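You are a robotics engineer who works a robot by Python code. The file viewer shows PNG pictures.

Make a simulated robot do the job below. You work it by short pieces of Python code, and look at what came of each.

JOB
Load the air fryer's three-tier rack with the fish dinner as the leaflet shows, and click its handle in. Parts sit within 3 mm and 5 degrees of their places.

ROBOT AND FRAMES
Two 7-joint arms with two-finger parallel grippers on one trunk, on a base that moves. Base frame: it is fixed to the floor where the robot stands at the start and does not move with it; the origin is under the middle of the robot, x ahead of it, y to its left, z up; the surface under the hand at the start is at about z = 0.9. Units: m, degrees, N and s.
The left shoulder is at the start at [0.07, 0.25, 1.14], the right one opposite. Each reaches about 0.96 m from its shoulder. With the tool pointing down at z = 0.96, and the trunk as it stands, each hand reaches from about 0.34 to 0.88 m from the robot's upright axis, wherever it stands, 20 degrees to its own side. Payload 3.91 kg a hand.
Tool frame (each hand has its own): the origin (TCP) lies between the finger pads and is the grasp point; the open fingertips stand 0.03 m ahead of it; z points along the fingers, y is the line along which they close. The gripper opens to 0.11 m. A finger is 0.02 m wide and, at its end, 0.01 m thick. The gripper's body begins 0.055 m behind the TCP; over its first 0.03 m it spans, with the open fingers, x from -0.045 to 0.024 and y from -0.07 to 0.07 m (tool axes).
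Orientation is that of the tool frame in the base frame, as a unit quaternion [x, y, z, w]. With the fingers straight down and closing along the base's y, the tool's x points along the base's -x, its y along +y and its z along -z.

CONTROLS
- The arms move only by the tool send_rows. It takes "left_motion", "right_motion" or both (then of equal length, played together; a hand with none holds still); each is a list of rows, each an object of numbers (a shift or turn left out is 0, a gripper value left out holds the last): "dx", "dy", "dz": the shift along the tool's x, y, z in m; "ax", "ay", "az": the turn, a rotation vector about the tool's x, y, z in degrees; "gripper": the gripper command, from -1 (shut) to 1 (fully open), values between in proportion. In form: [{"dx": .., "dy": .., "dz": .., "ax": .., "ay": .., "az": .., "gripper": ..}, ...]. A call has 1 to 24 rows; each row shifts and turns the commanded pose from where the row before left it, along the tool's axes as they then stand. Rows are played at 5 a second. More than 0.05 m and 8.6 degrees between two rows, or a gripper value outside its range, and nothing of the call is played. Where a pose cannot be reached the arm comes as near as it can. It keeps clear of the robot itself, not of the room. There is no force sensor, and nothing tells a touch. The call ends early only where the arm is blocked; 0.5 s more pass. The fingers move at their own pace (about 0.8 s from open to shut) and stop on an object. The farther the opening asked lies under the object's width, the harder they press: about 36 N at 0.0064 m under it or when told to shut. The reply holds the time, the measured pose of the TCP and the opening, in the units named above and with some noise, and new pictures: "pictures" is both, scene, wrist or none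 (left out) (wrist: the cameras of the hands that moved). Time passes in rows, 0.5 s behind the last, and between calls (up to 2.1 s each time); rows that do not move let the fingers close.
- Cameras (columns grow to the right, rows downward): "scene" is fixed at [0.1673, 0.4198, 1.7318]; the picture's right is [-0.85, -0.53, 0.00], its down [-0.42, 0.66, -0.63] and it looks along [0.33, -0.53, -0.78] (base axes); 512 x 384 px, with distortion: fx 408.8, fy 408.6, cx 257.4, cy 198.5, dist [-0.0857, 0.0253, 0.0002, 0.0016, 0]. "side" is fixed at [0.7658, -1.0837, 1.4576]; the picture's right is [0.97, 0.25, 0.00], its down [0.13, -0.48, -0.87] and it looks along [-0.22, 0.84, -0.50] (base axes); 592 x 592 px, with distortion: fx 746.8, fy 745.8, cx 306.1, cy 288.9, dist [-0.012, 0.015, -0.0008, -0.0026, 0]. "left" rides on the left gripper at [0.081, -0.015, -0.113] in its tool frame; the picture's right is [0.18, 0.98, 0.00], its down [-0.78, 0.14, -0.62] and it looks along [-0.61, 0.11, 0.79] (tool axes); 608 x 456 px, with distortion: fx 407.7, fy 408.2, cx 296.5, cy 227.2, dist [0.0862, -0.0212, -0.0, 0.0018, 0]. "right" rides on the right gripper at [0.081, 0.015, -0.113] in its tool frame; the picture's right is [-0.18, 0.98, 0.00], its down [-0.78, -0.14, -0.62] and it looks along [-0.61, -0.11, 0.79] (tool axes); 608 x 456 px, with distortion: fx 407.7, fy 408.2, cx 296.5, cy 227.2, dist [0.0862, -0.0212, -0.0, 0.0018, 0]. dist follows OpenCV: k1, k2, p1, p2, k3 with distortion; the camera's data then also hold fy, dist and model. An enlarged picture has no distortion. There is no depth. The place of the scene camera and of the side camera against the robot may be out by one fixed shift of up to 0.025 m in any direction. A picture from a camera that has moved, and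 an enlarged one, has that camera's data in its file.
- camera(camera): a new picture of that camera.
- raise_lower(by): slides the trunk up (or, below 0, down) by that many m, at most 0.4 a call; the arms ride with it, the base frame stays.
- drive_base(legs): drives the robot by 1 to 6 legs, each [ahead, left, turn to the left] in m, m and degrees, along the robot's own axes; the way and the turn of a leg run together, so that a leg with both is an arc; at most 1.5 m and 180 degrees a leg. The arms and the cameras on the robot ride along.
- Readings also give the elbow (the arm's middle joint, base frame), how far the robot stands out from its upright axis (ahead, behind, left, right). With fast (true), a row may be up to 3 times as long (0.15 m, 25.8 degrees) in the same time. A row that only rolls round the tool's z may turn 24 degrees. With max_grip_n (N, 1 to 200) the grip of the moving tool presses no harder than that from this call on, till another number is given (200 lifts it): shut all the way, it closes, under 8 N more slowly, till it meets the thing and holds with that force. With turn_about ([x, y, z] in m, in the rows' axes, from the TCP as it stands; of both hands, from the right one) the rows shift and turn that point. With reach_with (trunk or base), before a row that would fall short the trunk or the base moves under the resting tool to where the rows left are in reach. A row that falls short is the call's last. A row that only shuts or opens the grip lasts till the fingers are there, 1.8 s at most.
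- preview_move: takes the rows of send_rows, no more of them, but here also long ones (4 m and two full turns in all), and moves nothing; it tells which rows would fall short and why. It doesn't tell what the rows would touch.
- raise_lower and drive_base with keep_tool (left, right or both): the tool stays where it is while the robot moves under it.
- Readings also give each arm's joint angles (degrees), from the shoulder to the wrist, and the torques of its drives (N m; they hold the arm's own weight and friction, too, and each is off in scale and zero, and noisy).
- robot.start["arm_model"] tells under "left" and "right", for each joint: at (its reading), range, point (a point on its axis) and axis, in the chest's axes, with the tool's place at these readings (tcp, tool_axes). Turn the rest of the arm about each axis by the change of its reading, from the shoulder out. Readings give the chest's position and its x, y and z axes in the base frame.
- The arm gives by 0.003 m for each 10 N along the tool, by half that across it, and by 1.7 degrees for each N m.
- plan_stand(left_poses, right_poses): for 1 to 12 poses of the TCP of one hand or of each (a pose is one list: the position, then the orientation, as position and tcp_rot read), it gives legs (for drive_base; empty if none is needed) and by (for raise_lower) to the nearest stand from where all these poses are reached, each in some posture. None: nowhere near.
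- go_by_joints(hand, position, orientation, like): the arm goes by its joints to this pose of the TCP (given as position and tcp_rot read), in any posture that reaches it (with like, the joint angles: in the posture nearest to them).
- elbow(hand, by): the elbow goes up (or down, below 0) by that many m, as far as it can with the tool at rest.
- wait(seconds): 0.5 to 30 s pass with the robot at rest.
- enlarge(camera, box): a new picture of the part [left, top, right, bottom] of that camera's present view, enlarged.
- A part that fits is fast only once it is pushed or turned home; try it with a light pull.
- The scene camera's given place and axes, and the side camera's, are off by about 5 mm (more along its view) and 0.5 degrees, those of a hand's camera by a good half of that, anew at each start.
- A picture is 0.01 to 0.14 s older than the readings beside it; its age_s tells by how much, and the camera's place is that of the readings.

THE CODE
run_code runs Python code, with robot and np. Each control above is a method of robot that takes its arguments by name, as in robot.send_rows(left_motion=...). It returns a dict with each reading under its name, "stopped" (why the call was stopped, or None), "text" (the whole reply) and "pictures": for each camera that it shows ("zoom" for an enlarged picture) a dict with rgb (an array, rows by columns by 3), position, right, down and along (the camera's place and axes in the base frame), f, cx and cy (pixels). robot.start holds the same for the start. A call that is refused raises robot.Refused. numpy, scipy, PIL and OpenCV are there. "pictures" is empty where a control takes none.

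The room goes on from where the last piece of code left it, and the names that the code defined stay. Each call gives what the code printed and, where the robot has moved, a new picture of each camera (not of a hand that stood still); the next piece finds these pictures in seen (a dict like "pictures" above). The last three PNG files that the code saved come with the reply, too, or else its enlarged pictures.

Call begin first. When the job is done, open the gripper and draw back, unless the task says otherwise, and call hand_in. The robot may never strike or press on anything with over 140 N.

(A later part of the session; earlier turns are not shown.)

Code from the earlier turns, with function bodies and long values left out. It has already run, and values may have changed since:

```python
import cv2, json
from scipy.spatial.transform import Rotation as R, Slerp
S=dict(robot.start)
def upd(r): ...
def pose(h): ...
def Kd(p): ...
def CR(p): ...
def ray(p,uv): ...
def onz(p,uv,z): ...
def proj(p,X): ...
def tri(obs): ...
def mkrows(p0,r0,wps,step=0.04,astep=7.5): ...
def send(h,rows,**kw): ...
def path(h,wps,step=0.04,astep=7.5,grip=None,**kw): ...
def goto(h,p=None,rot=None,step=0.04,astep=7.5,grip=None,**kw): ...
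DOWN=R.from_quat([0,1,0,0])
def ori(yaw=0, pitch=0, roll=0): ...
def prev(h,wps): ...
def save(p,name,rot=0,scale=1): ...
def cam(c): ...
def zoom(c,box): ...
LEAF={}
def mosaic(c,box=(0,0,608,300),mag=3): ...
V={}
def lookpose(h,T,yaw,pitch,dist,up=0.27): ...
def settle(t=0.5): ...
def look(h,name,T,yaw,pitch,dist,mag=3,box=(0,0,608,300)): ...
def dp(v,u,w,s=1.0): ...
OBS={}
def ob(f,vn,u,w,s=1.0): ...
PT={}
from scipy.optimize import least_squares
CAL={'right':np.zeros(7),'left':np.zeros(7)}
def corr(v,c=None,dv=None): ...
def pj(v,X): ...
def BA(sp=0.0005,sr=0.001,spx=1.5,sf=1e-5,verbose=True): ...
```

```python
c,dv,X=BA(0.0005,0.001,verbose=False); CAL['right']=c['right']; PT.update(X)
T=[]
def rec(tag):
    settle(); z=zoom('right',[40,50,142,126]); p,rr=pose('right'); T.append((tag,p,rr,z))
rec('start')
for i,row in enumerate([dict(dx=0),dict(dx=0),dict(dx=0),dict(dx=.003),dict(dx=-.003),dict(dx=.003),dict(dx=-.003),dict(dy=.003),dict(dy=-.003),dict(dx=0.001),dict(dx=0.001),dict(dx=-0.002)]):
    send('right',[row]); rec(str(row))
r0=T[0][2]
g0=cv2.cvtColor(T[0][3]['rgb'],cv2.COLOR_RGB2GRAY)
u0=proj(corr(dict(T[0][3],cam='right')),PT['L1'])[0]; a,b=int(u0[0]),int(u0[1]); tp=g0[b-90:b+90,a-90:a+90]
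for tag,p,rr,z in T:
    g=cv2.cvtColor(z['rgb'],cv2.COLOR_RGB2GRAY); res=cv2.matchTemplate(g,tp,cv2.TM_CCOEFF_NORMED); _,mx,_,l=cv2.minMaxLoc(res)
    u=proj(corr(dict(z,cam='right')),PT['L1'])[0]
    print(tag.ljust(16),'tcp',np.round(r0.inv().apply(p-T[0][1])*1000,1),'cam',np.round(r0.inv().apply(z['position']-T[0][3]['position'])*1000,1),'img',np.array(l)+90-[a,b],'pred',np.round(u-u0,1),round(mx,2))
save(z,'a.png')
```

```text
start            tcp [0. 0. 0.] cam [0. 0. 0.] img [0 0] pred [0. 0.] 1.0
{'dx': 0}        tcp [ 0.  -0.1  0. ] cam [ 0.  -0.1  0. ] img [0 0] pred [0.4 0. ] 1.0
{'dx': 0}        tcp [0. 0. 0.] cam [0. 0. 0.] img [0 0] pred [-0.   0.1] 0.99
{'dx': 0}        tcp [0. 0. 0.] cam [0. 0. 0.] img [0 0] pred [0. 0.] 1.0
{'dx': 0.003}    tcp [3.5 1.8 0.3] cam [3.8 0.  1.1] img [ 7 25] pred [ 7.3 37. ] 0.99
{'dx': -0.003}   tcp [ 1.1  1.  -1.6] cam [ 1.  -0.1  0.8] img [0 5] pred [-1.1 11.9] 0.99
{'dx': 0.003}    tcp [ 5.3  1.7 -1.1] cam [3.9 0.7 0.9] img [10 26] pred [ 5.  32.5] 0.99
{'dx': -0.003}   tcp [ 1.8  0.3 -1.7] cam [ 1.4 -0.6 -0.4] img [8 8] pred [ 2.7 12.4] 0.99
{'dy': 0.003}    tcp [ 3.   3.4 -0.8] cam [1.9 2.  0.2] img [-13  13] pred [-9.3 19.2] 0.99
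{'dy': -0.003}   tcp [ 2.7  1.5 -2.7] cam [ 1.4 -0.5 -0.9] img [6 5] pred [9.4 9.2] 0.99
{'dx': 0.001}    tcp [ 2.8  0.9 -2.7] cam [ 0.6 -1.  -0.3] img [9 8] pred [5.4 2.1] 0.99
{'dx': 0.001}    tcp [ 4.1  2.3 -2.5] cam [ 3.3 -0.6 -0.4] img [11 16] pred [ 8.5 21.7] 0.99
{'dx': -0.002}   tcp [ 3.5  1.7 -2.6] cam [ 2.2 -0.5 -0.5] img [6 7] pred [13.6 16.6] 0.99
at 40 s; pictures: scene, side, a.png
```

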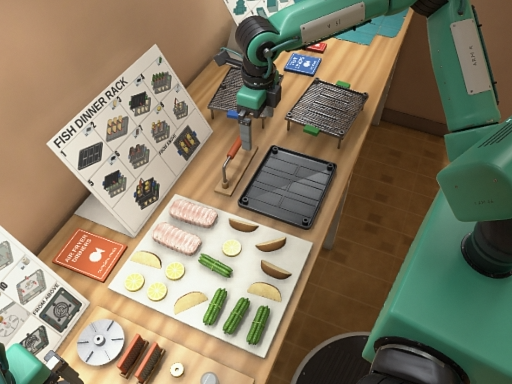

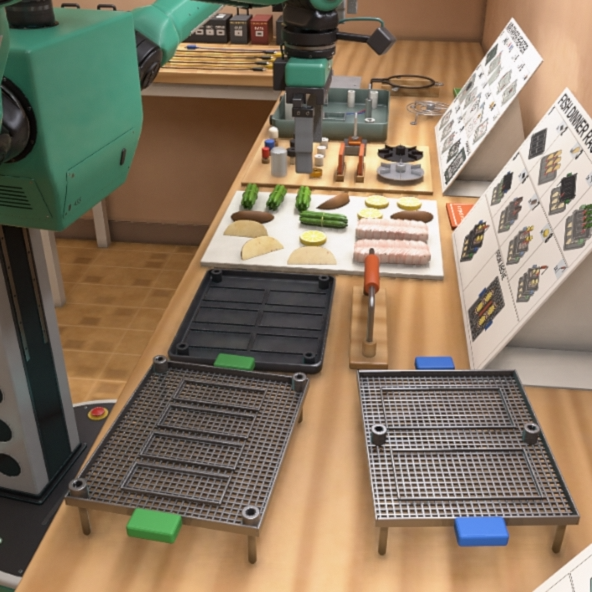

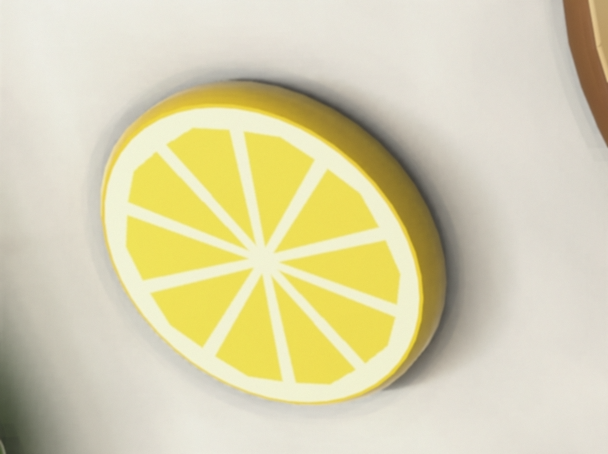

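```python
def gcmd(w): return float(np.clip(w/0.11*2-1,-1,1))
def grip(h,w,n=1,**kw):
    r=send(h,[dict(gripper=gcmd(w))]+[dict(dx=0.0)]*(n-1),**kw); return S[h+'_gripper_width']
FV={}
for w in (0.11,0.05,0.0):
    ww=grip('right',w); settle(); ww=S['right_gripper_width']
    FV[('right',w)]=(mosaic('right',(90,90,520,300),4),ww); print(w,ww)
save(FV[('right',0.11)][0],'a.png',2);save(FV[('right',0.05)][0],'b.png',2);save(FV[('right',0.0)][0],'c.png',2)
```

```text
0.11 0.1098
0.05 0.0504
0.0 0.0001
at 43 s; pictures: scene, right, side, a.png, b.png, c.png
```

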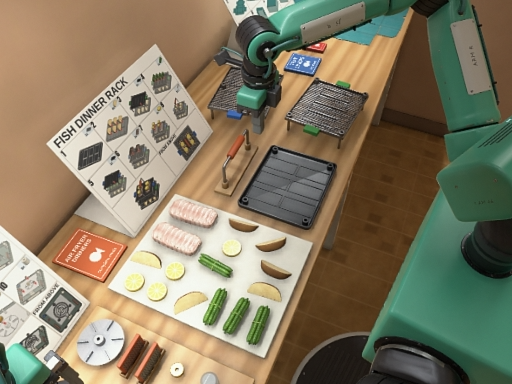

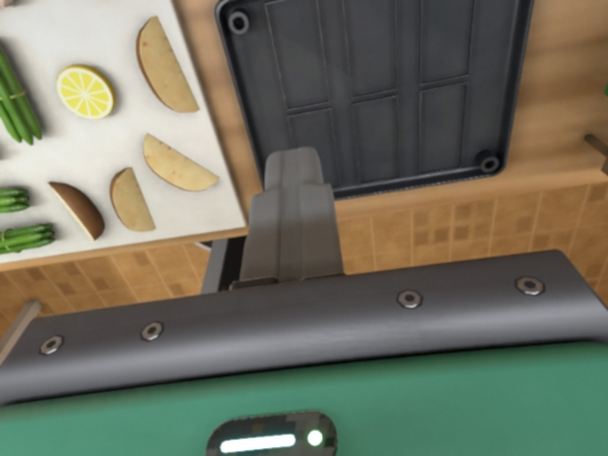

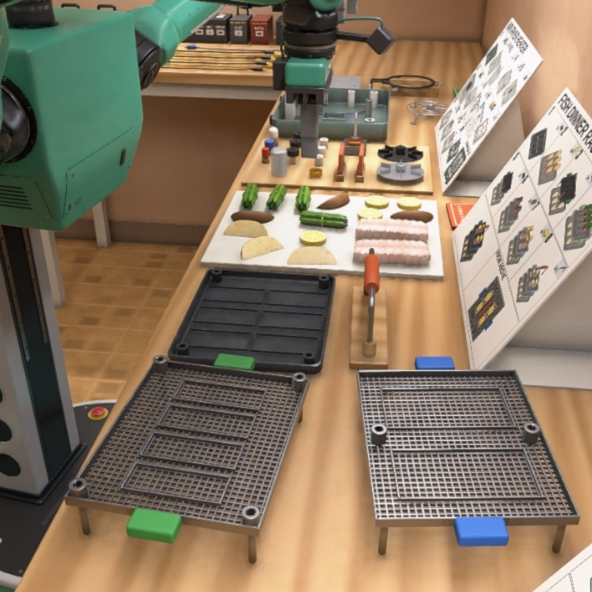

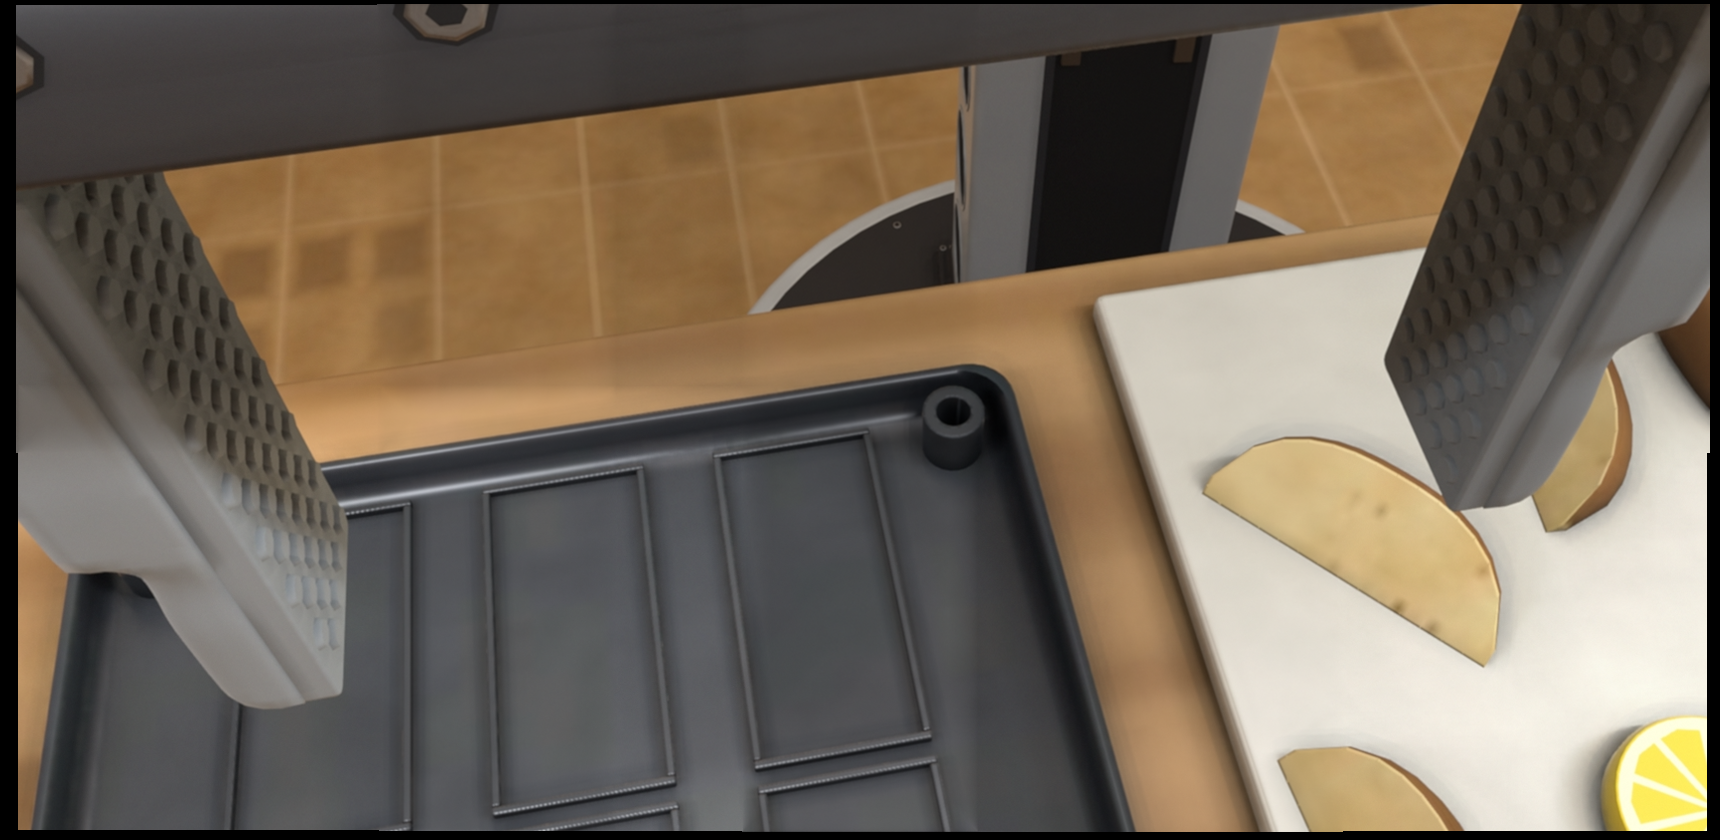

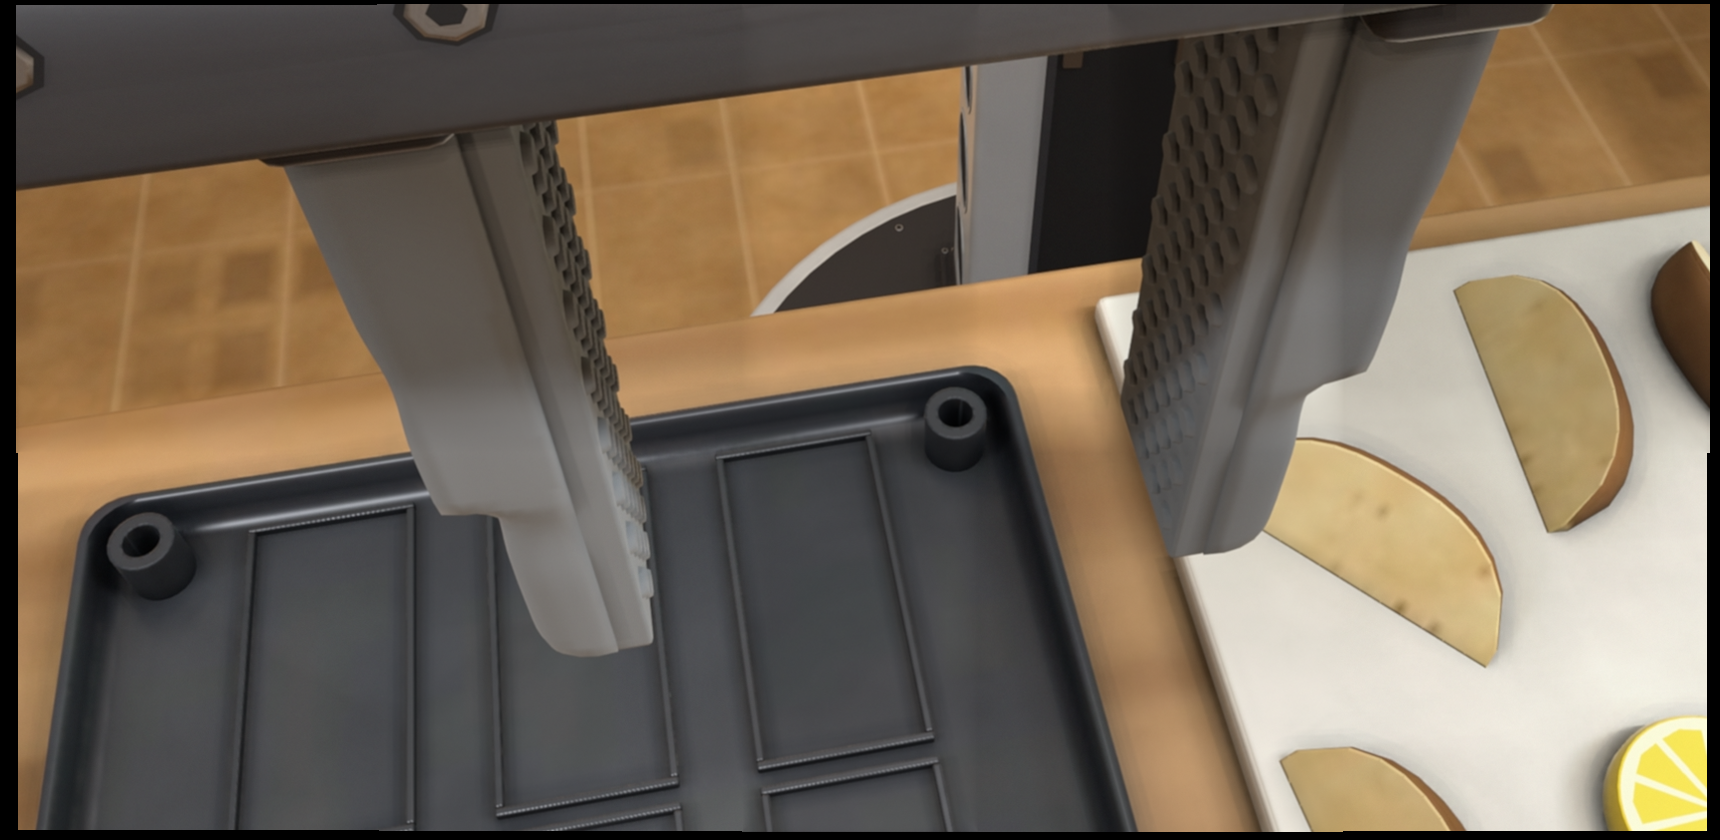

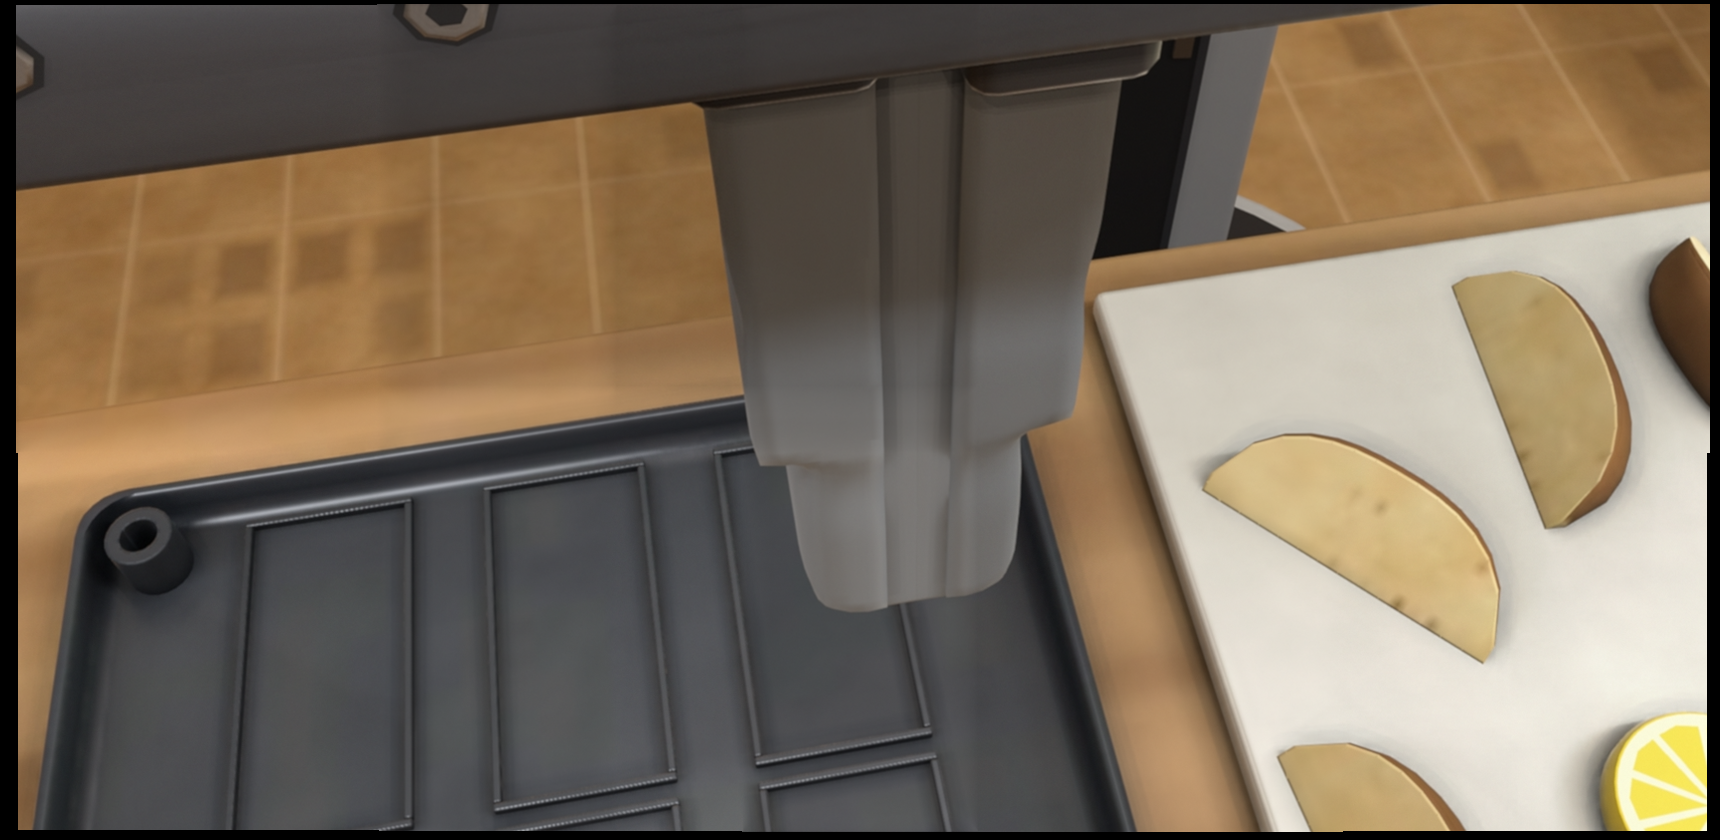

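```python
def Rcam(v):
    U,_,Vt=np.linalg.svd(CR(v)); return R.from_matrix(U@Vt)
sam=[(v['tcp'][0],v['tcp'][1],v) for v in V.values()]+[(p,rr,z) for _,p,rr,z in T[3:]]
ps=np.array([rr.inv().apply(v['position']-p) for p,rr,v in sam]); rs=R.concatenate([rr.inv()*Rcam(v) for p,rr,v in sam])
print(ps.mean(0),ps.std(0),rs.mean().as_matrix(),np.degrees((rs*rs.mean().inv()).as_rotvec()).std(0))
NOM={'right':(np.array([0.081,0.015,-0.113])*0.5+ps.mean(0)*0.5,rs.mean())}
def toolview(v,h,c=None):
    M=NOM[h][1].as_matrix(); o=dict(v); o.update(position=NOM[h][0],right=M[:,0],down=M[:,1],along=M[:,2],cam=h); return corr(o,c)
FO={'right':[]}
v,w=FV[('right',0.11)]
for (u,vv),sx in [((343,692),1),((1452,508),1),((347,513),-1),((1385,361),-1)]: FO['right'].append((v,dp(v,u,vv),sx,w))
v,w=FV[('right',0.05)]
for (u,vv),sx in [((653,641),1),((1168,556),1),((1123,415),-1)]: FO['right'].append((v,dp(v,u,vv),sx,w))
for v,uv,sx,w in FO['right']:
    tv=toolview(v,'right'); d=ray(tv,[uv])[0]; print(sx,w,tv['position']+d*(0.03-tv['position'][2])/d[2])
```

```text
[ 0.0807  0.0146 -0.1122] [0.0009 0.0011 0.0008] [[-0.179  -0.775  -0.6061]
 [ 0.9838 -0.1415 -0.1097]
 [-0.0008 -0.6159  0.7878]] [0.0921 0.0572 0.0731]
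1 0.1098 [0.0096 0.0555 0.03  ]
1 0.1098 [ 0.0096 -0.055   0.03  ]
-1 0.1098 [-0.0102  0.0556  0.03  ]
-1 0.1098 [-0.009  -0.0549  0.03  ]
1 0.0504 [0.0097 0.0261 0.03  ]
1 0.0504 [ 0.0097 -0.0252  0.03  ]
-1 0.0504 [-0.0074 -0.0252  0.03  ]
at 43 s; pictures: none, as the robot has not moved
```

```python
FO['right']=FO['right'][:6]
def fuse(v):
    # fuse the TCP reading with the camera's own given pose
    h=v['cam']
    if h not in NOM or 'tcp' not in v or v.get('fused'): return v
    p,rr=v['tcp']; pc=p+rr.apply(NOM[h][0]); rc=rr*NOM[h][1]; r1=Rcam(v)
    r2=R.from_rotvec((rc*r1.inv()).as_rotvec()*0.4)*r1; M=r2.as_matrix()
    o=dict(v); o.update(position=0.7*np.array(v['position'])+0.3*pc,right=M[:,0],down=M[:,1],along=M[:,2],fused=True,raw=(v['position'],r1)); return o
def BA(sp=0.0005,sr=0.001,spx=1.2,sf=1e-5,verbose=True,fz=False):
    fs=[f for f in OBS if len(OBS[f])>1]; vs=sorted({k for f in fs for k in OBS[f]})
    VV={k:(fuse(V[k]) if fz else V[k]) for k in vs}
    for f in fs:
        if f not in PT: PT[f]=tri([(V[k],uv) for k,uv in OBS[f].items()])[0]
    x0=np.r_[CAL['right'],CAL['left'],np.zeros(6*len(vs)),np.concatenate([PT[f] for f in fs]),0.0097,0.0003]
    def un(x): return {'right':x[:7],'left':x[7:14]},x[14:14+6*len(vs)].reshape(-1,6),x[14+6*len(vs):-2].reshape(-1,3)
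    def res(x):
        c,dv,X=un(x); vv={k:corr(VV[k],c[VV[k]['cam']],dv[i]) for i,k in enumerate(vs)}
        r=[(pj(vv[k],X[j])[0]-uv)/spx for j,f in enumerate(fs) for k,uv in OBS[f].items()]
        for h in FO:
            for v,uv,sx,w in FO[h]:
                sy=1 if uv[0]>v['cx']-60 else -1
                r.append((pj(toolview(v,h,c[h]),[sx*x[-2],sy*(w/2+x[-1]),0.03])[0]-uv)/4)
        pr=np.array([.003]*3+[.006]*3+[sf])
        return np.r_[np.concatenate(r),(dv/np.array([sp]*3+[sr]*3)).ravel(),c['right']/pr,c['left']/pr,(x[-2]-0.01)/0.001,x[-1]/0.001]
    s=least_squares(res,x0,x_scale=1e-3); c,dv,X=un(s.x)
    n=sum(len(OBS[f]) for f in fs)
    cov=np.linalg.inv(s.jac.T@s.jac); sd_=np.sqrt(np.diag(cov))
    if verbose:
        print('rms px',np.sqrt(np.mean((s.fun[:2*n]*spx)**2)),'cost',2*s.cost,'dof',2*n-3*len(fs),'finger',s.x[-2:])
        for h,o in(('right',0),('left',7)): print(h,c[h][:3]*1000,np.degrees(c[h][3:6]),c[h][6],'sd',sd_[o:o+3]*1000,np.degrees(sd_[o+3:o+6]))
        for i,k in enumerate(vs): print(k,np.round(dv[i,:3]*1000,2),np.round(np.degrees(dv[i,3:]),3))
        for j,f in enumerate(fs): print(f,X[j])
    return c,dict(zip(vs,dv)),dict(zip(fs,X))
c,dv,X=BA(); c,dv,X=BA(fz=True)
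```

```text
rms px 0.7721315462378374 cost 61.608204706404734 dof 71 finger [0.0097 0.0004]
right [-1.1775 -0.4093 -2.8964] [0.0033 0.5305 0.092 ] -1.8960616497687334e-08 sd [0.3162 0.3591 1.1657] [0.118  0.077  0.1057]
left [ 0. -0.  0.] [ 0. -0.  0.] -2.9196525908718774e-23 sd [3. 3. 3.] [0.3438 0.3438 0.3438]
r0 [-0.1   0.15  0.  ] [0.012 0.009 0.002]
r1 [ 0.38  0.51 -0.28] [ 0.03  -0.023 -0.014]
r2 [ 0.09  0.45 -0.07] [ 0.057 -0.008 -0.036]
r3 [-0.06 -0.29  0.13] [-0.039 -0.005 -0.019]
r4 [-0.26 -0.1   0.1 ] [0.001 0.026 0.017]
r5 [-0.54 -0.75  0.36] [-0.068  0.041 -0.016]
r6 [0.21 0.01 0.08] [-0.004 -0.018  0.02 ]
r7 [ 0.28  0.02 -0.33] [ 0.001 -0.037  0.043]
NL [ 0.3915 -0.1334  0.9171]
NR [ 0.4208 -0.3344  0.9189]
L1 [0.5014 0.0275 0.9173]
Af [ 0.4621 -0.0115  0.9075]
An [ 0.4119 -0.0708  0.9081]
FL [ 0.5537 -0.1095  0.9174]
FR [ 0.5836 -0.3115  0.9159]
Bf [ 0.5584 -0.0449  0.9085]
Bn [ 0.4831 -0.064   0.9087]
rms px 0.7599216521327535 cost 57.07830205760284 dof 71 finger [0.0097 0.0005]
right [-1.2001 -0.4406 -3.1907] [-0.019   0.5445  0.0555] -1.6864377206706035e-08 sd [0.3169 0.36   1.1659] [0.1181 0.077  0.1057]
left [ 0. -0.  0.] [ 0. -0.  0.] 2.1801306575013958e-23 sd [3. 3. 3.] [0.3438 0.3438 0.3438]
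r0 [-0.21  0.21  0.08] [0.02  0.015 0.005]
r1 [ 0.43  0.25 -0.22] [ 0.003 -0.032 -0.017]
r2 [ 0.14  0.41 -0.08] [ 0.052 -0.012 -0.026]
r3 [-0.01 -0.38  0.18] [-0.05  -0.011 -0.018]
r4 [-0.38  0.03 -0.06] [0.011 0.044 0.014]
r5 [-0.29 -0.51  0.3 ] [-0.047  0.02  -0.012]
r6 [0.   0.04 0.03] [0.001 0.    0.008]
r7 [ 0.32 -0.05 -0.24] [-0.002 -0.037  0.049]
NL [ 0.3917 -0.1335  0.9172]
NR [ 0.421  -0.3342  0.9197]
L1 [0.5015 0.0275 0.9174]
Af [ 0.4622 -0.0115  0.9077]
An [ 0.412  -0.0709  0.9082]
FL [ 0.5538 -0.1095  0.9177]
FR [ 0.5839 -0.3116  0.9163]
Bf [ 0.5585 -0.0449  0.9088]
Bn [ 0.4832 -0.0641  0.9089]
at 43 s; pictures: none, as the robot has not moved
```

```python
CAL['right']=c['right']; PT.update(X)
W={k:corr(fuse(V[k]),None,dv[k]) for k in V}
def ortho(v,cen,z,size,ppm=5,yaw=0):
    # picture up = +x' , picture left = +y' (frame turned by yaw); size=(across y', along x') in m
    w,h=int(size[0]*1000*ppm),int(size[1]*1000*ppm)
    jj,ii=np.meshgrid(np.arange(w),np.arange(h))
    xl=-(ii-(h-1)/2)/ppm/1000; yl=-(jj-(w-1)/2)/ppm/1000
    c_,s_=np.cos(np.radians(yaw)),np.sin(np.radians(yaw))
    P=np.stack([cen[0]+c_*xl-s_*yl,cen[1]+s_*xl+c_*yl,np.full(xl.shape,z)],-1).reshape(-1,3)
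    uv=(proj(v,P) if v.get('dist') is not None else pj(v,P)).reshape(h,w,2).astype(np.float32)
    return cv2.remap(v['rgb'],uv[...,0],uv[...,1],cv2.INTER_CUBIC)
def grid(im,ppm,step=10,col=(255,0,0),lab=True):
    im=im.copy(); h,w=im.shape[:2]; ov=im.copy()
    for k in range(-40,41):
        x=(w-1)/2-k*step*ppm; y=(h-1)/2-k*step*ppm
        if 0<=x<w:
            cv2.line(ov,(int(round(x)),0),(int(round(x)),h),col,1)
            if lab: cv2.putText(im,str(k*step),(int(x)+2,12),0,0.4,(0,0,255),1); cv2.putText(ov,str(k*step),(int(x)+2,12),0,0.4,(0,0,255),1)
        if 0<=y<h:
            cv2.line(ov,(0,int(round(y))),(w,int(round(y))),col,1)
            if lab: cv2.putText(im,str(k*step),(2,int(y)-2),0,0.4,(0,0,255),1); cv2.putText(ov,str(k*step),(2,int(y)-2),0,0.4,(0,0,255),1)
    return cv2.addWeighted(im,0.65,ov,0.35,0)
TC=np.array([0.4878,-0.2225]); TY=8.4
save(grid(ortho(W['r1'],TC,0.904,(0.25,0.21),5,TY),5),'a.png')
save(zoom('side',[205,180,355,275]),'b.png',0,2)
save(zoom('side',[335,180,445,275]),'c.png',0,2)
```

```text
at 43 s; pictures: a.png, b.png, c.png
```

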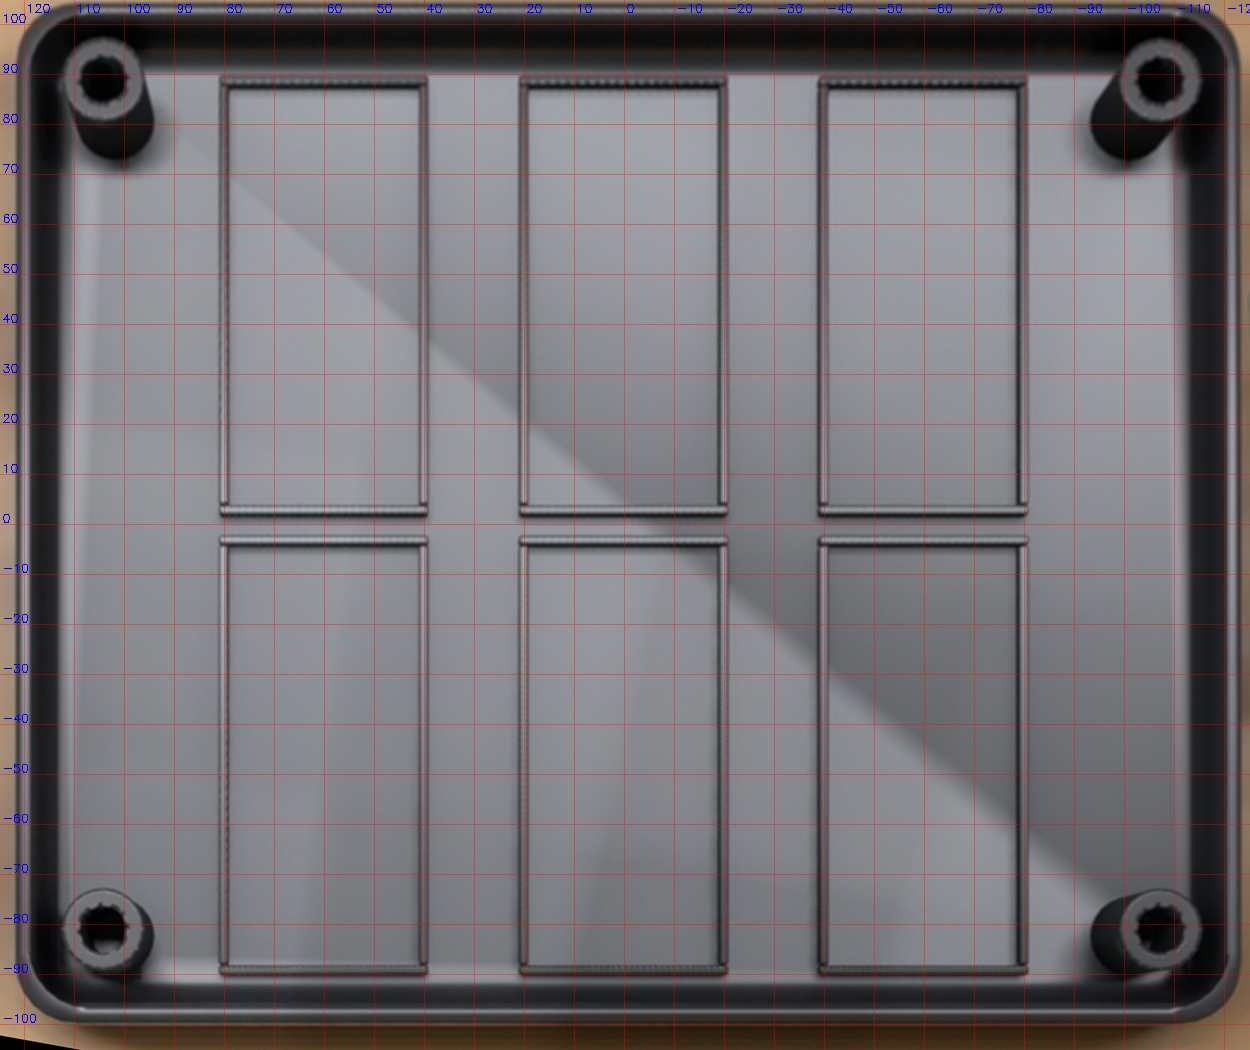

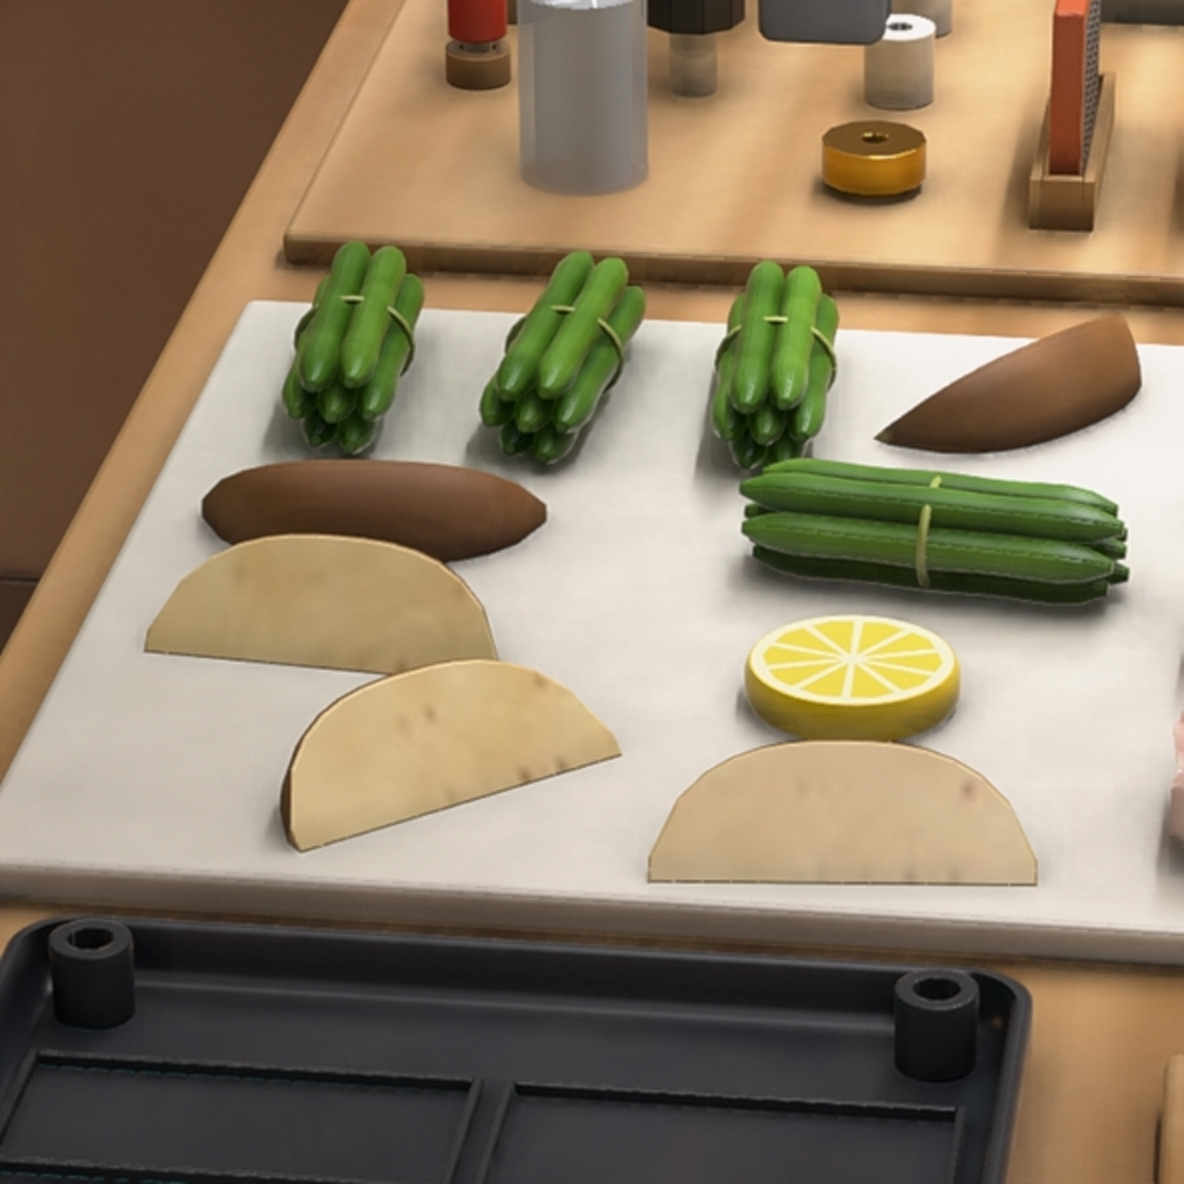

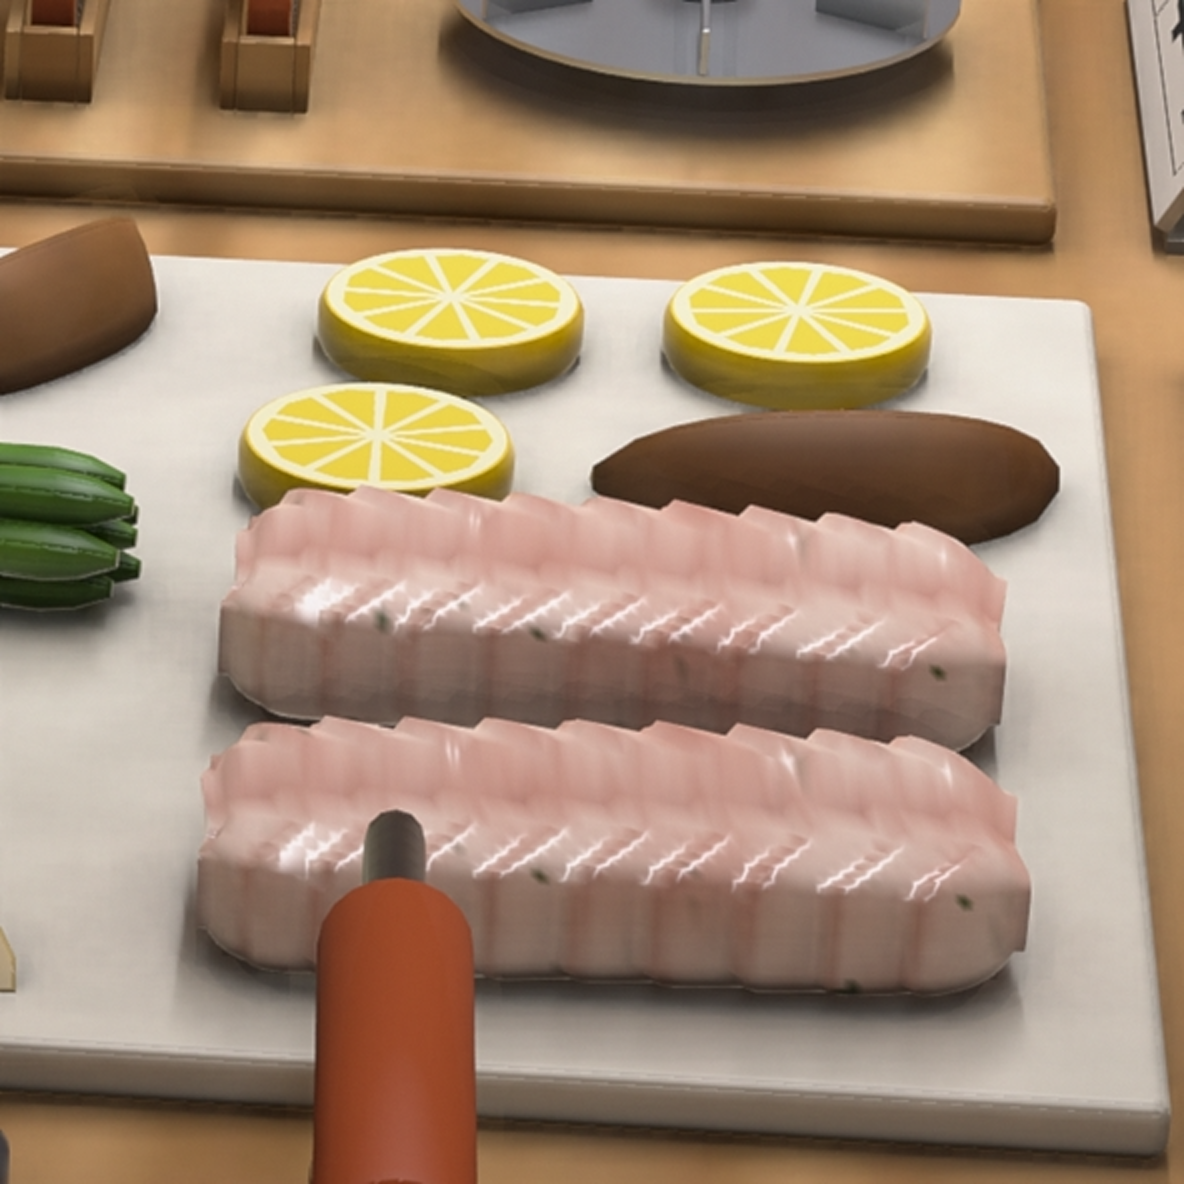

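```python
L=LEAF['above']; src=np.float32([dp(L,u,w,1.8) for u,w in [(254,238),(772,155),(318,667),(835,577)]])
ppm=5; Wd,Hd=1450,1050
dst=np.float32([[(Wd-1)/2-y*ppm,(Hd-1)/2-x*ppm] for x,y in [(82,102),(82,-102),(-82,102),(-82,-102)]])
im=cv2.warpPerspective(L['rgb'],cv2.getPerspectiveTransform(src,dst),(Wd,Hd),flags=cv2.INTER_CUBIC)
im=np.clip(im*1.3,0,255).astype(np.uint8)
save(grid(im,5,col=(0,255,255)),'a.png')
cA=(PT['Af']+PT['An'])/2; d=PT['Af']-PT['An']; ya=np.degrees(np.arctan2(d[1],d[0])); print(np.linalg.norm(d),ya)
ims=[grid(ortho(W[k],cA,0.908,(0.07,0.10),5,ya),5) for k in('r0','r1','r2','r3','r4','r7')]
save(np.vstack([np.hstack(ims[:3]),np.hstack(ims[3:])]),'b.png')
for k in('r0','r1','r2','r3','r4','r7'): print(k,R.from_euler('z',-ya,degrees=True).apply(W[k]['position']-cA))
```

```text
0.07771597359599718 49.79526305258395
r0 [-0.1935 -0.0394  0.3418]
r1 [-0.1605 -0.0466  0.384 ]
r2 [0.0304 0.0799 0.4417]
r3 [0.0072 0.1281 0.3895]
r4 [-0.1482 -0.0428  0.3968]
r7 [ 0.0334 -0.2159  0.3597]
at 43 s; pictures: a.png, b.png
```

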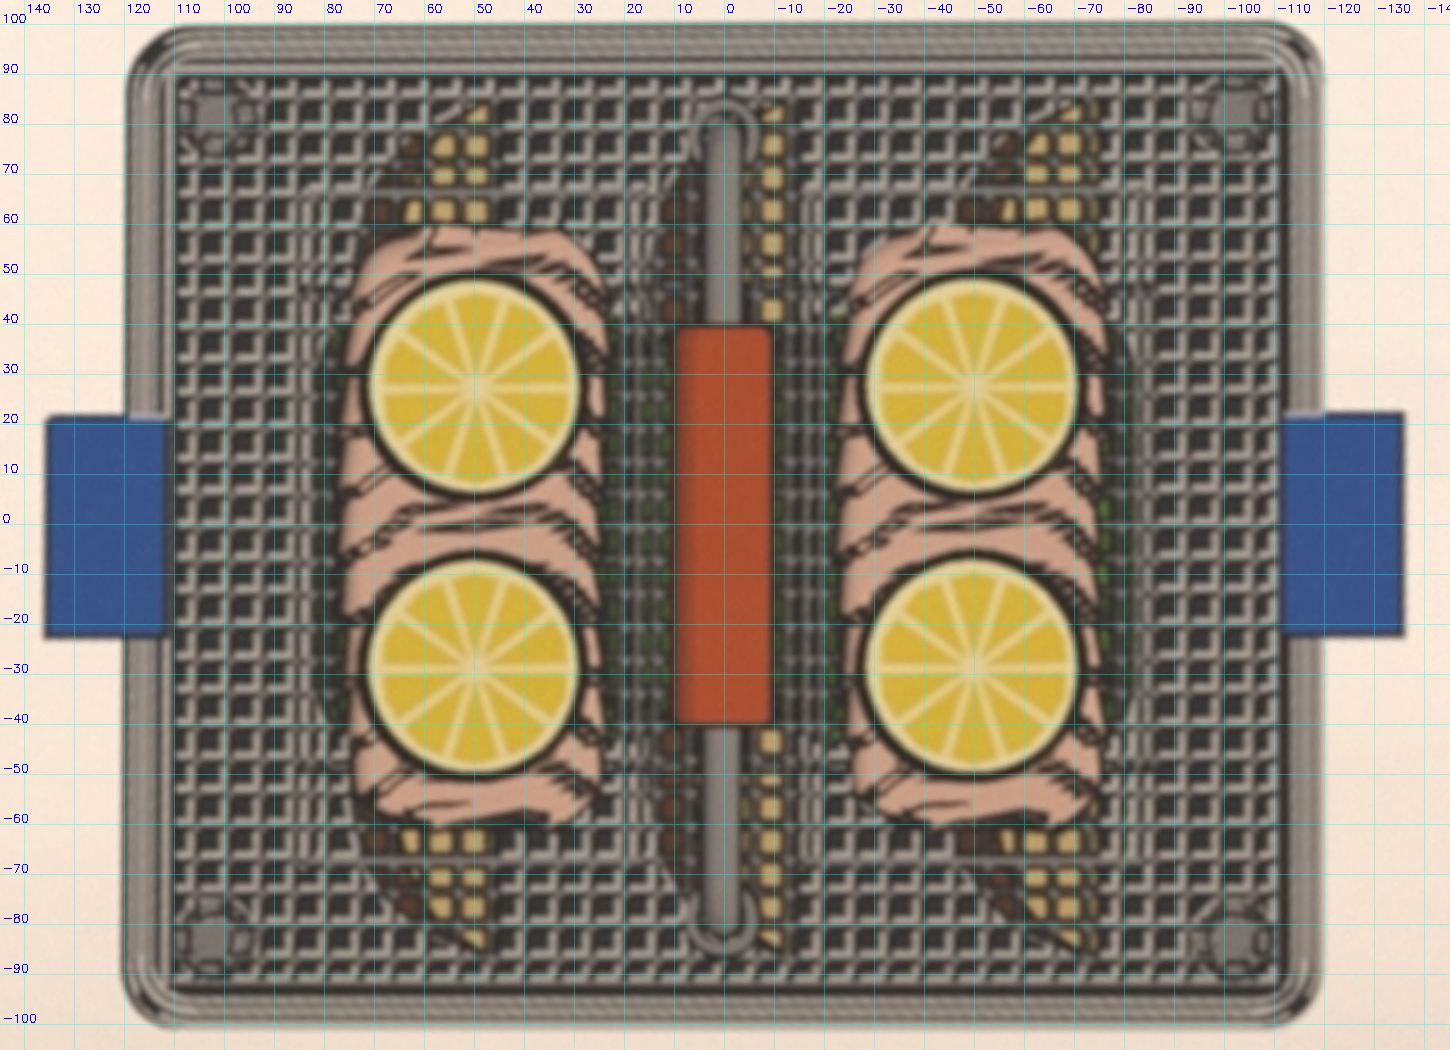

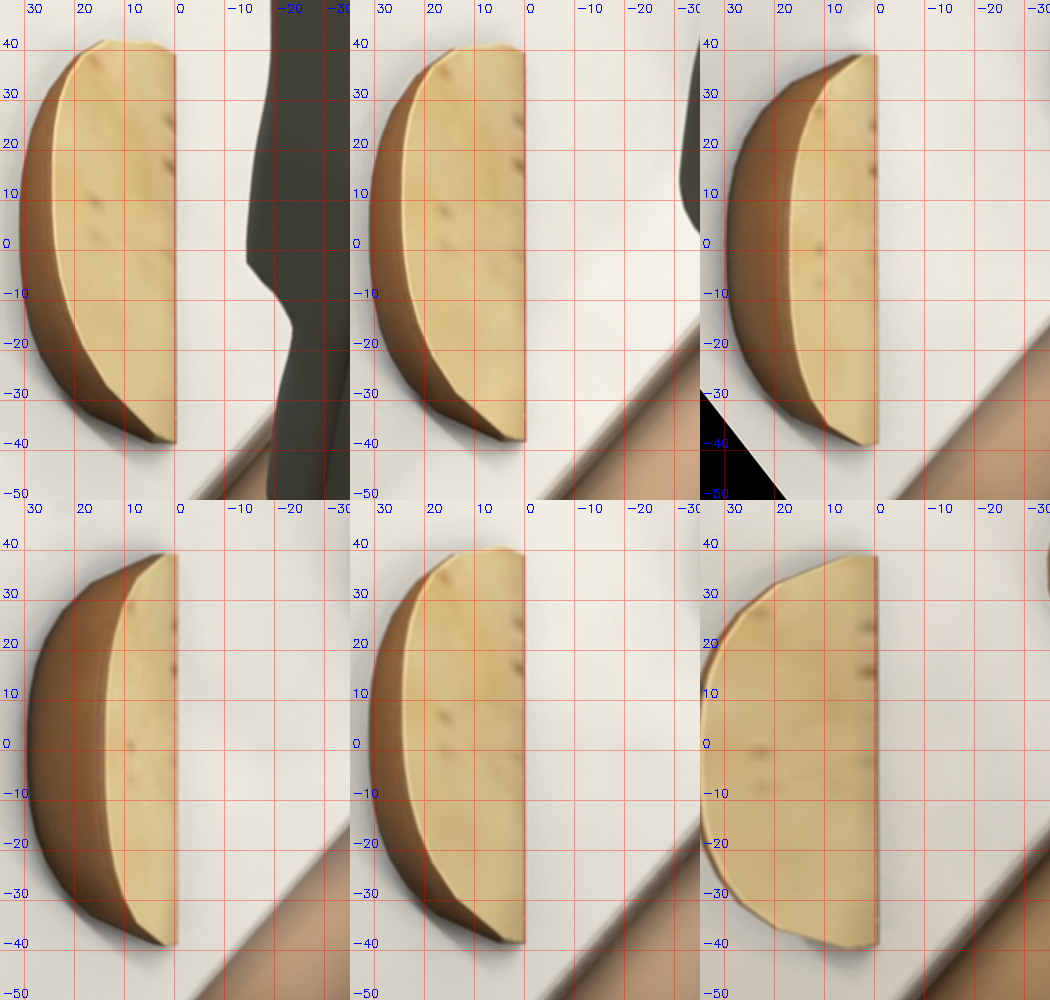

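```python
from scipy import ndimage as ndi
from scipy.spatial import ConvexHull
def boxv(x0,x1,y0,y1,z0,z1): return np.array([[x,y,z] for x in(x0,x1) for y in(y0,y1) for z in(z0,z1)])
def fingermask(v,h,w,pad=6):
    tv=toolview(v,h); m=np.zeros(v['rgb'].shape[:2],np.uint8)
    bs=[boxv(-0.045,0.025,-0.08,0.08,-0.075,-0.053)]
    for s in(1,-1):
        bs+=[boxv(-0.0105,0.0105,s*(w/2-0.0003),s*(w/2+0.0115),0.0,0.0303),boxv(-0.012,0.012,s*(w/2),s*(w/2+0.019),-0.055,0.012)]
    for b in bs:
        cv2.fillConvexPoly(m,cv2.convexHull(np.round(pj(tv,b)).astype(np.int32)),1)
    m|=(v['rgb'].max(2)==0).astype(np.uint8)
    return cv2.dilate(m,np.ones((2*pad+1,2*pad+1),np.uint8))>0
def chroma(v):
    im=cv2.GaussianBlur(v['rgb'].astype(np.float32),(0,0),1.0); return im
def seg_wedge(v):
    im=chroma(v); return (im[...,0]-im[...,2])/(im.sum(2)+25)>0.085
def sdf(mask):
    m=mask.astype(np.uint8); return (cv2.distanceTransform(1-m,cv2.DIST_L2,5)-cv2.distanceTransform(m,cv2.DIST_L2,5))
def hullpts(uv,n=90):
    hv=uv[ConvexHull(uv).vertices]; hv=np.roll(hv,-np.argmin(hv[:,0]+0.37*hv[:,1]),0); hv=np.vstack([hv,hv[:1]]); L=np.r_[0,np.cumsum(np.linalg.norm(np.diff(hv,axis=0),axis=1))]
    t=(np.arange(n)+0.5)/n*L[-1]; return np.c_[np.interp(t,L,hv[:,0]),np.interp(t,L,hv[:,1])]
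def samp(img,uv): return ndi.map_coordinates(img,[uv[:,1],uv[:,0]],order=1,mode='nearest')
def fitsil(views,model,x0,scale,prior=None,iters=8,gate=(40,25,15,10,6,5,4,4),n=120):
    # views: list of (view, sdf, occlusion mask); model(x)->vertices
    x=np.array(x0,float); scale=np.array(scale,float)
    for it in range(iters):
        J=[];r=[]
        Xv=model(x); dX=[model(x+np.eye(len(x))[k]*scale[k]*0.1) for k in range(len(x))]
        for v,sf_,oc in views:
            uv=pj(v,Xv); idx=ConvexHull(uv).vertices; a=idx; b=np.roll(idx,-1)
            e=uv[b]-uv[a]; l=np.linalg.norm(e,axis=1); L=np.r_[0,np.cumsum(l)]; t=(np.arange(n)+.5)/n*L[-1]
            k=np.clip(np.searchsorted(L,t)-1,0,len(a)-1); f=((t-L[k])/l[k])[:,None]
            P=uv[a[k]]*(1-f)+uv[b[k]]*f; N=np.c_[e[k,1],-e[k,0]]/l[k,None]
            g=gate[min(it,len(gate)-1)]; ss=np.arange(-g,g+1.0)
            Q=P[:,None,:]+ss[None,:,None]*N[:,None,:]
            val=samp(sf_,Q.reshape(-1,2)).reshape(n,-1); o=samp(oc.astype(np.float32),Q.reshape(-1,2)).reshape(n,-1)>0
            H,Wd=oc.shape; o|=(Q[...,0]<2)|(Q[...,1]<2)|(Q[...,0]>Wd-3)|(Q[...,1]>H-3)
            cr=(val[:,:-1]<0)&(val[:,1:]>=0)&~o[:,:-1]&~o[:,1:]
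            dist=np.where(cr,np.abs(ss[:-1]+.5)[None,:],1e9); j=dist.argmin(1); ok=(dist.min(1)<1e8)&~o[:,g]
            ii=np.arange(n); d=ss[j]+(-val[ii,j])/np.maximum(val[ii,j+1]-val[ii,j],1e-6)
            Jv=np.stack([(((lambda u:u[a[k]]*(1-f)+u[b[k]]*f)(pj(v,D))-P)*N).sum(1)/0.1 for D in dX],1)
            J.append(Jv[ok]); r.append(d[ok])
        J=np.vstack(J); r=np.concatenate(r)
        if len(r)<8: print('few edge points'); break
        s=max(1.0,1.5*np.median(np.abs(r))); wgt=1/(1+(r/(2*s))**2)/s**2
        A=J.T@(J*wgt[:,None])+1e-3*np.eye(len(x)); bb=J.T@(wgt*r)
        if prior is not None:
            pw=(scale/np.array(prior,float))**2; A+=np.diag(pw); bb+=pw*(np.array(x0)-x)/scale
        x=x+np.linalg.solve(A,bb)*scale
    return x,dict(n=len(r),of=n*len(views),med=round(float(np.median(np.abs(r))),2) if len(r) else None)
WX=np.linspace(0,0.039,8); WR=np.array([30,29.9,29.6,28.6,27,23.5,17,3])/1000; WTH=47.5
def wedgev(WR_=None,th=None,L=0.039):
    r=WR if WR_ is None else WR_; th=WTH if th is None else th; xs=np.linspace(0,L,8)
    P=[[s*L,0,0] for s in(1,-1)]
    for x,rr in zip(xs,r):
        for s in((1,-1) if x>0 else(1,)):
            for a in np.radians(np.linspace(0,th,7)): P.append([s*x,rr*np.cos(a),rr*np.sin(a)])
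    return np.array(P)-[0,0.015,0]
def place(Vx,x,y,z,yaw,rx=0,ry=0): return (R.from_euler('z',yaw,degrees=True)*R.from_euler('xy',[rx,ry],degrees=True)).apply(Vx)+[x,y,z]
def prep(v,seg,h='right',w=0.11): return (v,sdf(seg(v)),fingermask(v,h,w))
PW={k:prep(W[k],seg_wedge) for k in W}
c0=cA[:2]+0.015*np.array([-np.sin(np.radians(ya)),np.cos(np.radians(ya))])
x,info=fitsil([PW[k] for k in('r0','r1','r2','r3','r4','r7')],lambda x:place(wedgev(x[4:12],x[12],x[13]),x[0],x[1],x[2],x[3]),np.r_[c0,0.908,ya,WR,47.5,0.039],np.r_[[1e-3]*3,1,[1e-3]*8,1,1e-3],prior=np.r_[[1e-2]*3,10,[5e-4]*8,5,1e-3],gate=(10,8,6,5))
print(x,info)
```

```text
[ 0.4258 -0.0316  0.9087 49.9381  0.0304  0.0303  0.0296  0.0286  0.0264
  0.023   0.0171  0.0045 44.4157  0.0388] {'n': 678, 'of': 720, 'med': 0.62}
at 43 s; pictures: none, as the robot has not moved
```

```python
WR=np.array([30.2,30.1,29.6,28.5,26.4,23.0,17.1,4.3])/1000; WTH=45; WV=wedgev()
BZ=0.9083
def tipsinit(vn,a,b,s=1.0):
    # a->b along the thin edge with the skin on the left
    P=onz(W[vn],[dp(W[vn],*a,s),dp(W[vn],*b,s)],BZ); d=P[1]-P[0]; ya=np.arctan2(d[1],d[0]); c=P.mean(0)[:2]+0.015*np.array([-np.sin(ya),np.cos(ya)]); return [c[0],c[1],np.degrees(ya)]
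WI={'A':(tipsinit('r3',(1018,447),(856,326),.8),['r1','r2','r3','r4','r7']),'B':(tipsinit('r3',(976,274),(912,119),.8),['r2','r3','r4','r5','r7']),
    'C':(tipsinit('r3',(825,629),(801,413),.8),['r3']),'D':(tipsinit('r3',(577,457),(619,675),.8),['r3']),
    'E':(tipsinit('r2',(352,533),(528,641)),['r2']),'F':(tipsinit('r2',(542,122),(573,278)),['r2'])}
WP={}
for k,(x0,vs) in WI.items():
    x,info=fitsil([PW[j] for j in vs],lambda x:place(WV,x[0],x[1],BZ,x[2]),x0,[1e-3,1e-3,1],gate=(12,8,6,5)); WP[k]=x; print(k,x,info)
def Rz(a): return R.from_euler('z',a,degrees=True)
def tray(x,y,z=0): return np.r_[TC,0]+Rz(TY).apply([x,y,z])
RHO=19
def wedge_tool(x,y,z,psi,flip,hb=0.0042):
    # tool pose for a wedge with its footprint's centre at x,y on a floor at z
    c,s=np.cos(np.radians(RHO)),np.sin(np.radians(RHO))
    sb=np.sqrt(0.0302**2-hb**2); t=(sb-hb)/(c+s)
    mid=np.array([0,sb-t/2*c-0.015,hb+t/2*s])
    r0=R.from_euler('x',-RHO,degrees=True)*(Rz(180) if flip else Rz(0))*DOWN
    p=mid-r0.apply([0,0,0.03])
    return Rz(psi).apply(p)+[x,y,z],Rz(psi)*r0,t
p,r,t=wedge_tool(0,0,0,0,False); print(p,r.as_matrix(),t)
grip('right',0.06)
```

```text
A [ 0.4259 -0.0316 49.898 ] {'n': 588, 'of': 600, 'med': 0.82}
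B [ 0.5175 -0.0402 14.2823] {'n': 599, 'of': 600, 'med': 0.7}
C [0.3876 0.0261 3.3444] {'n': 120, 'of': 120, 'med': 0.27}
D [   0.3779    0.0777 -166.8504] {'n': 120, 'of': 120, 'med': 0.34}
E [   0.5057    0.1875 -120.7297] {'n': 86, 'of': 120, 'med': 0.32}
F [   0.6528    0.1558 -164.6067] {'n': 83, 'of': 120, 'med': 0.26}
[0.     0.0151 0.0359] [[-1.      0.      0.    ]
 [ 0.      0.9455 -0.3256]
 [-0.     -0.3256 -0.9455]] 0.02022404956339043
at 44 s; pictures: scene, right, side
```

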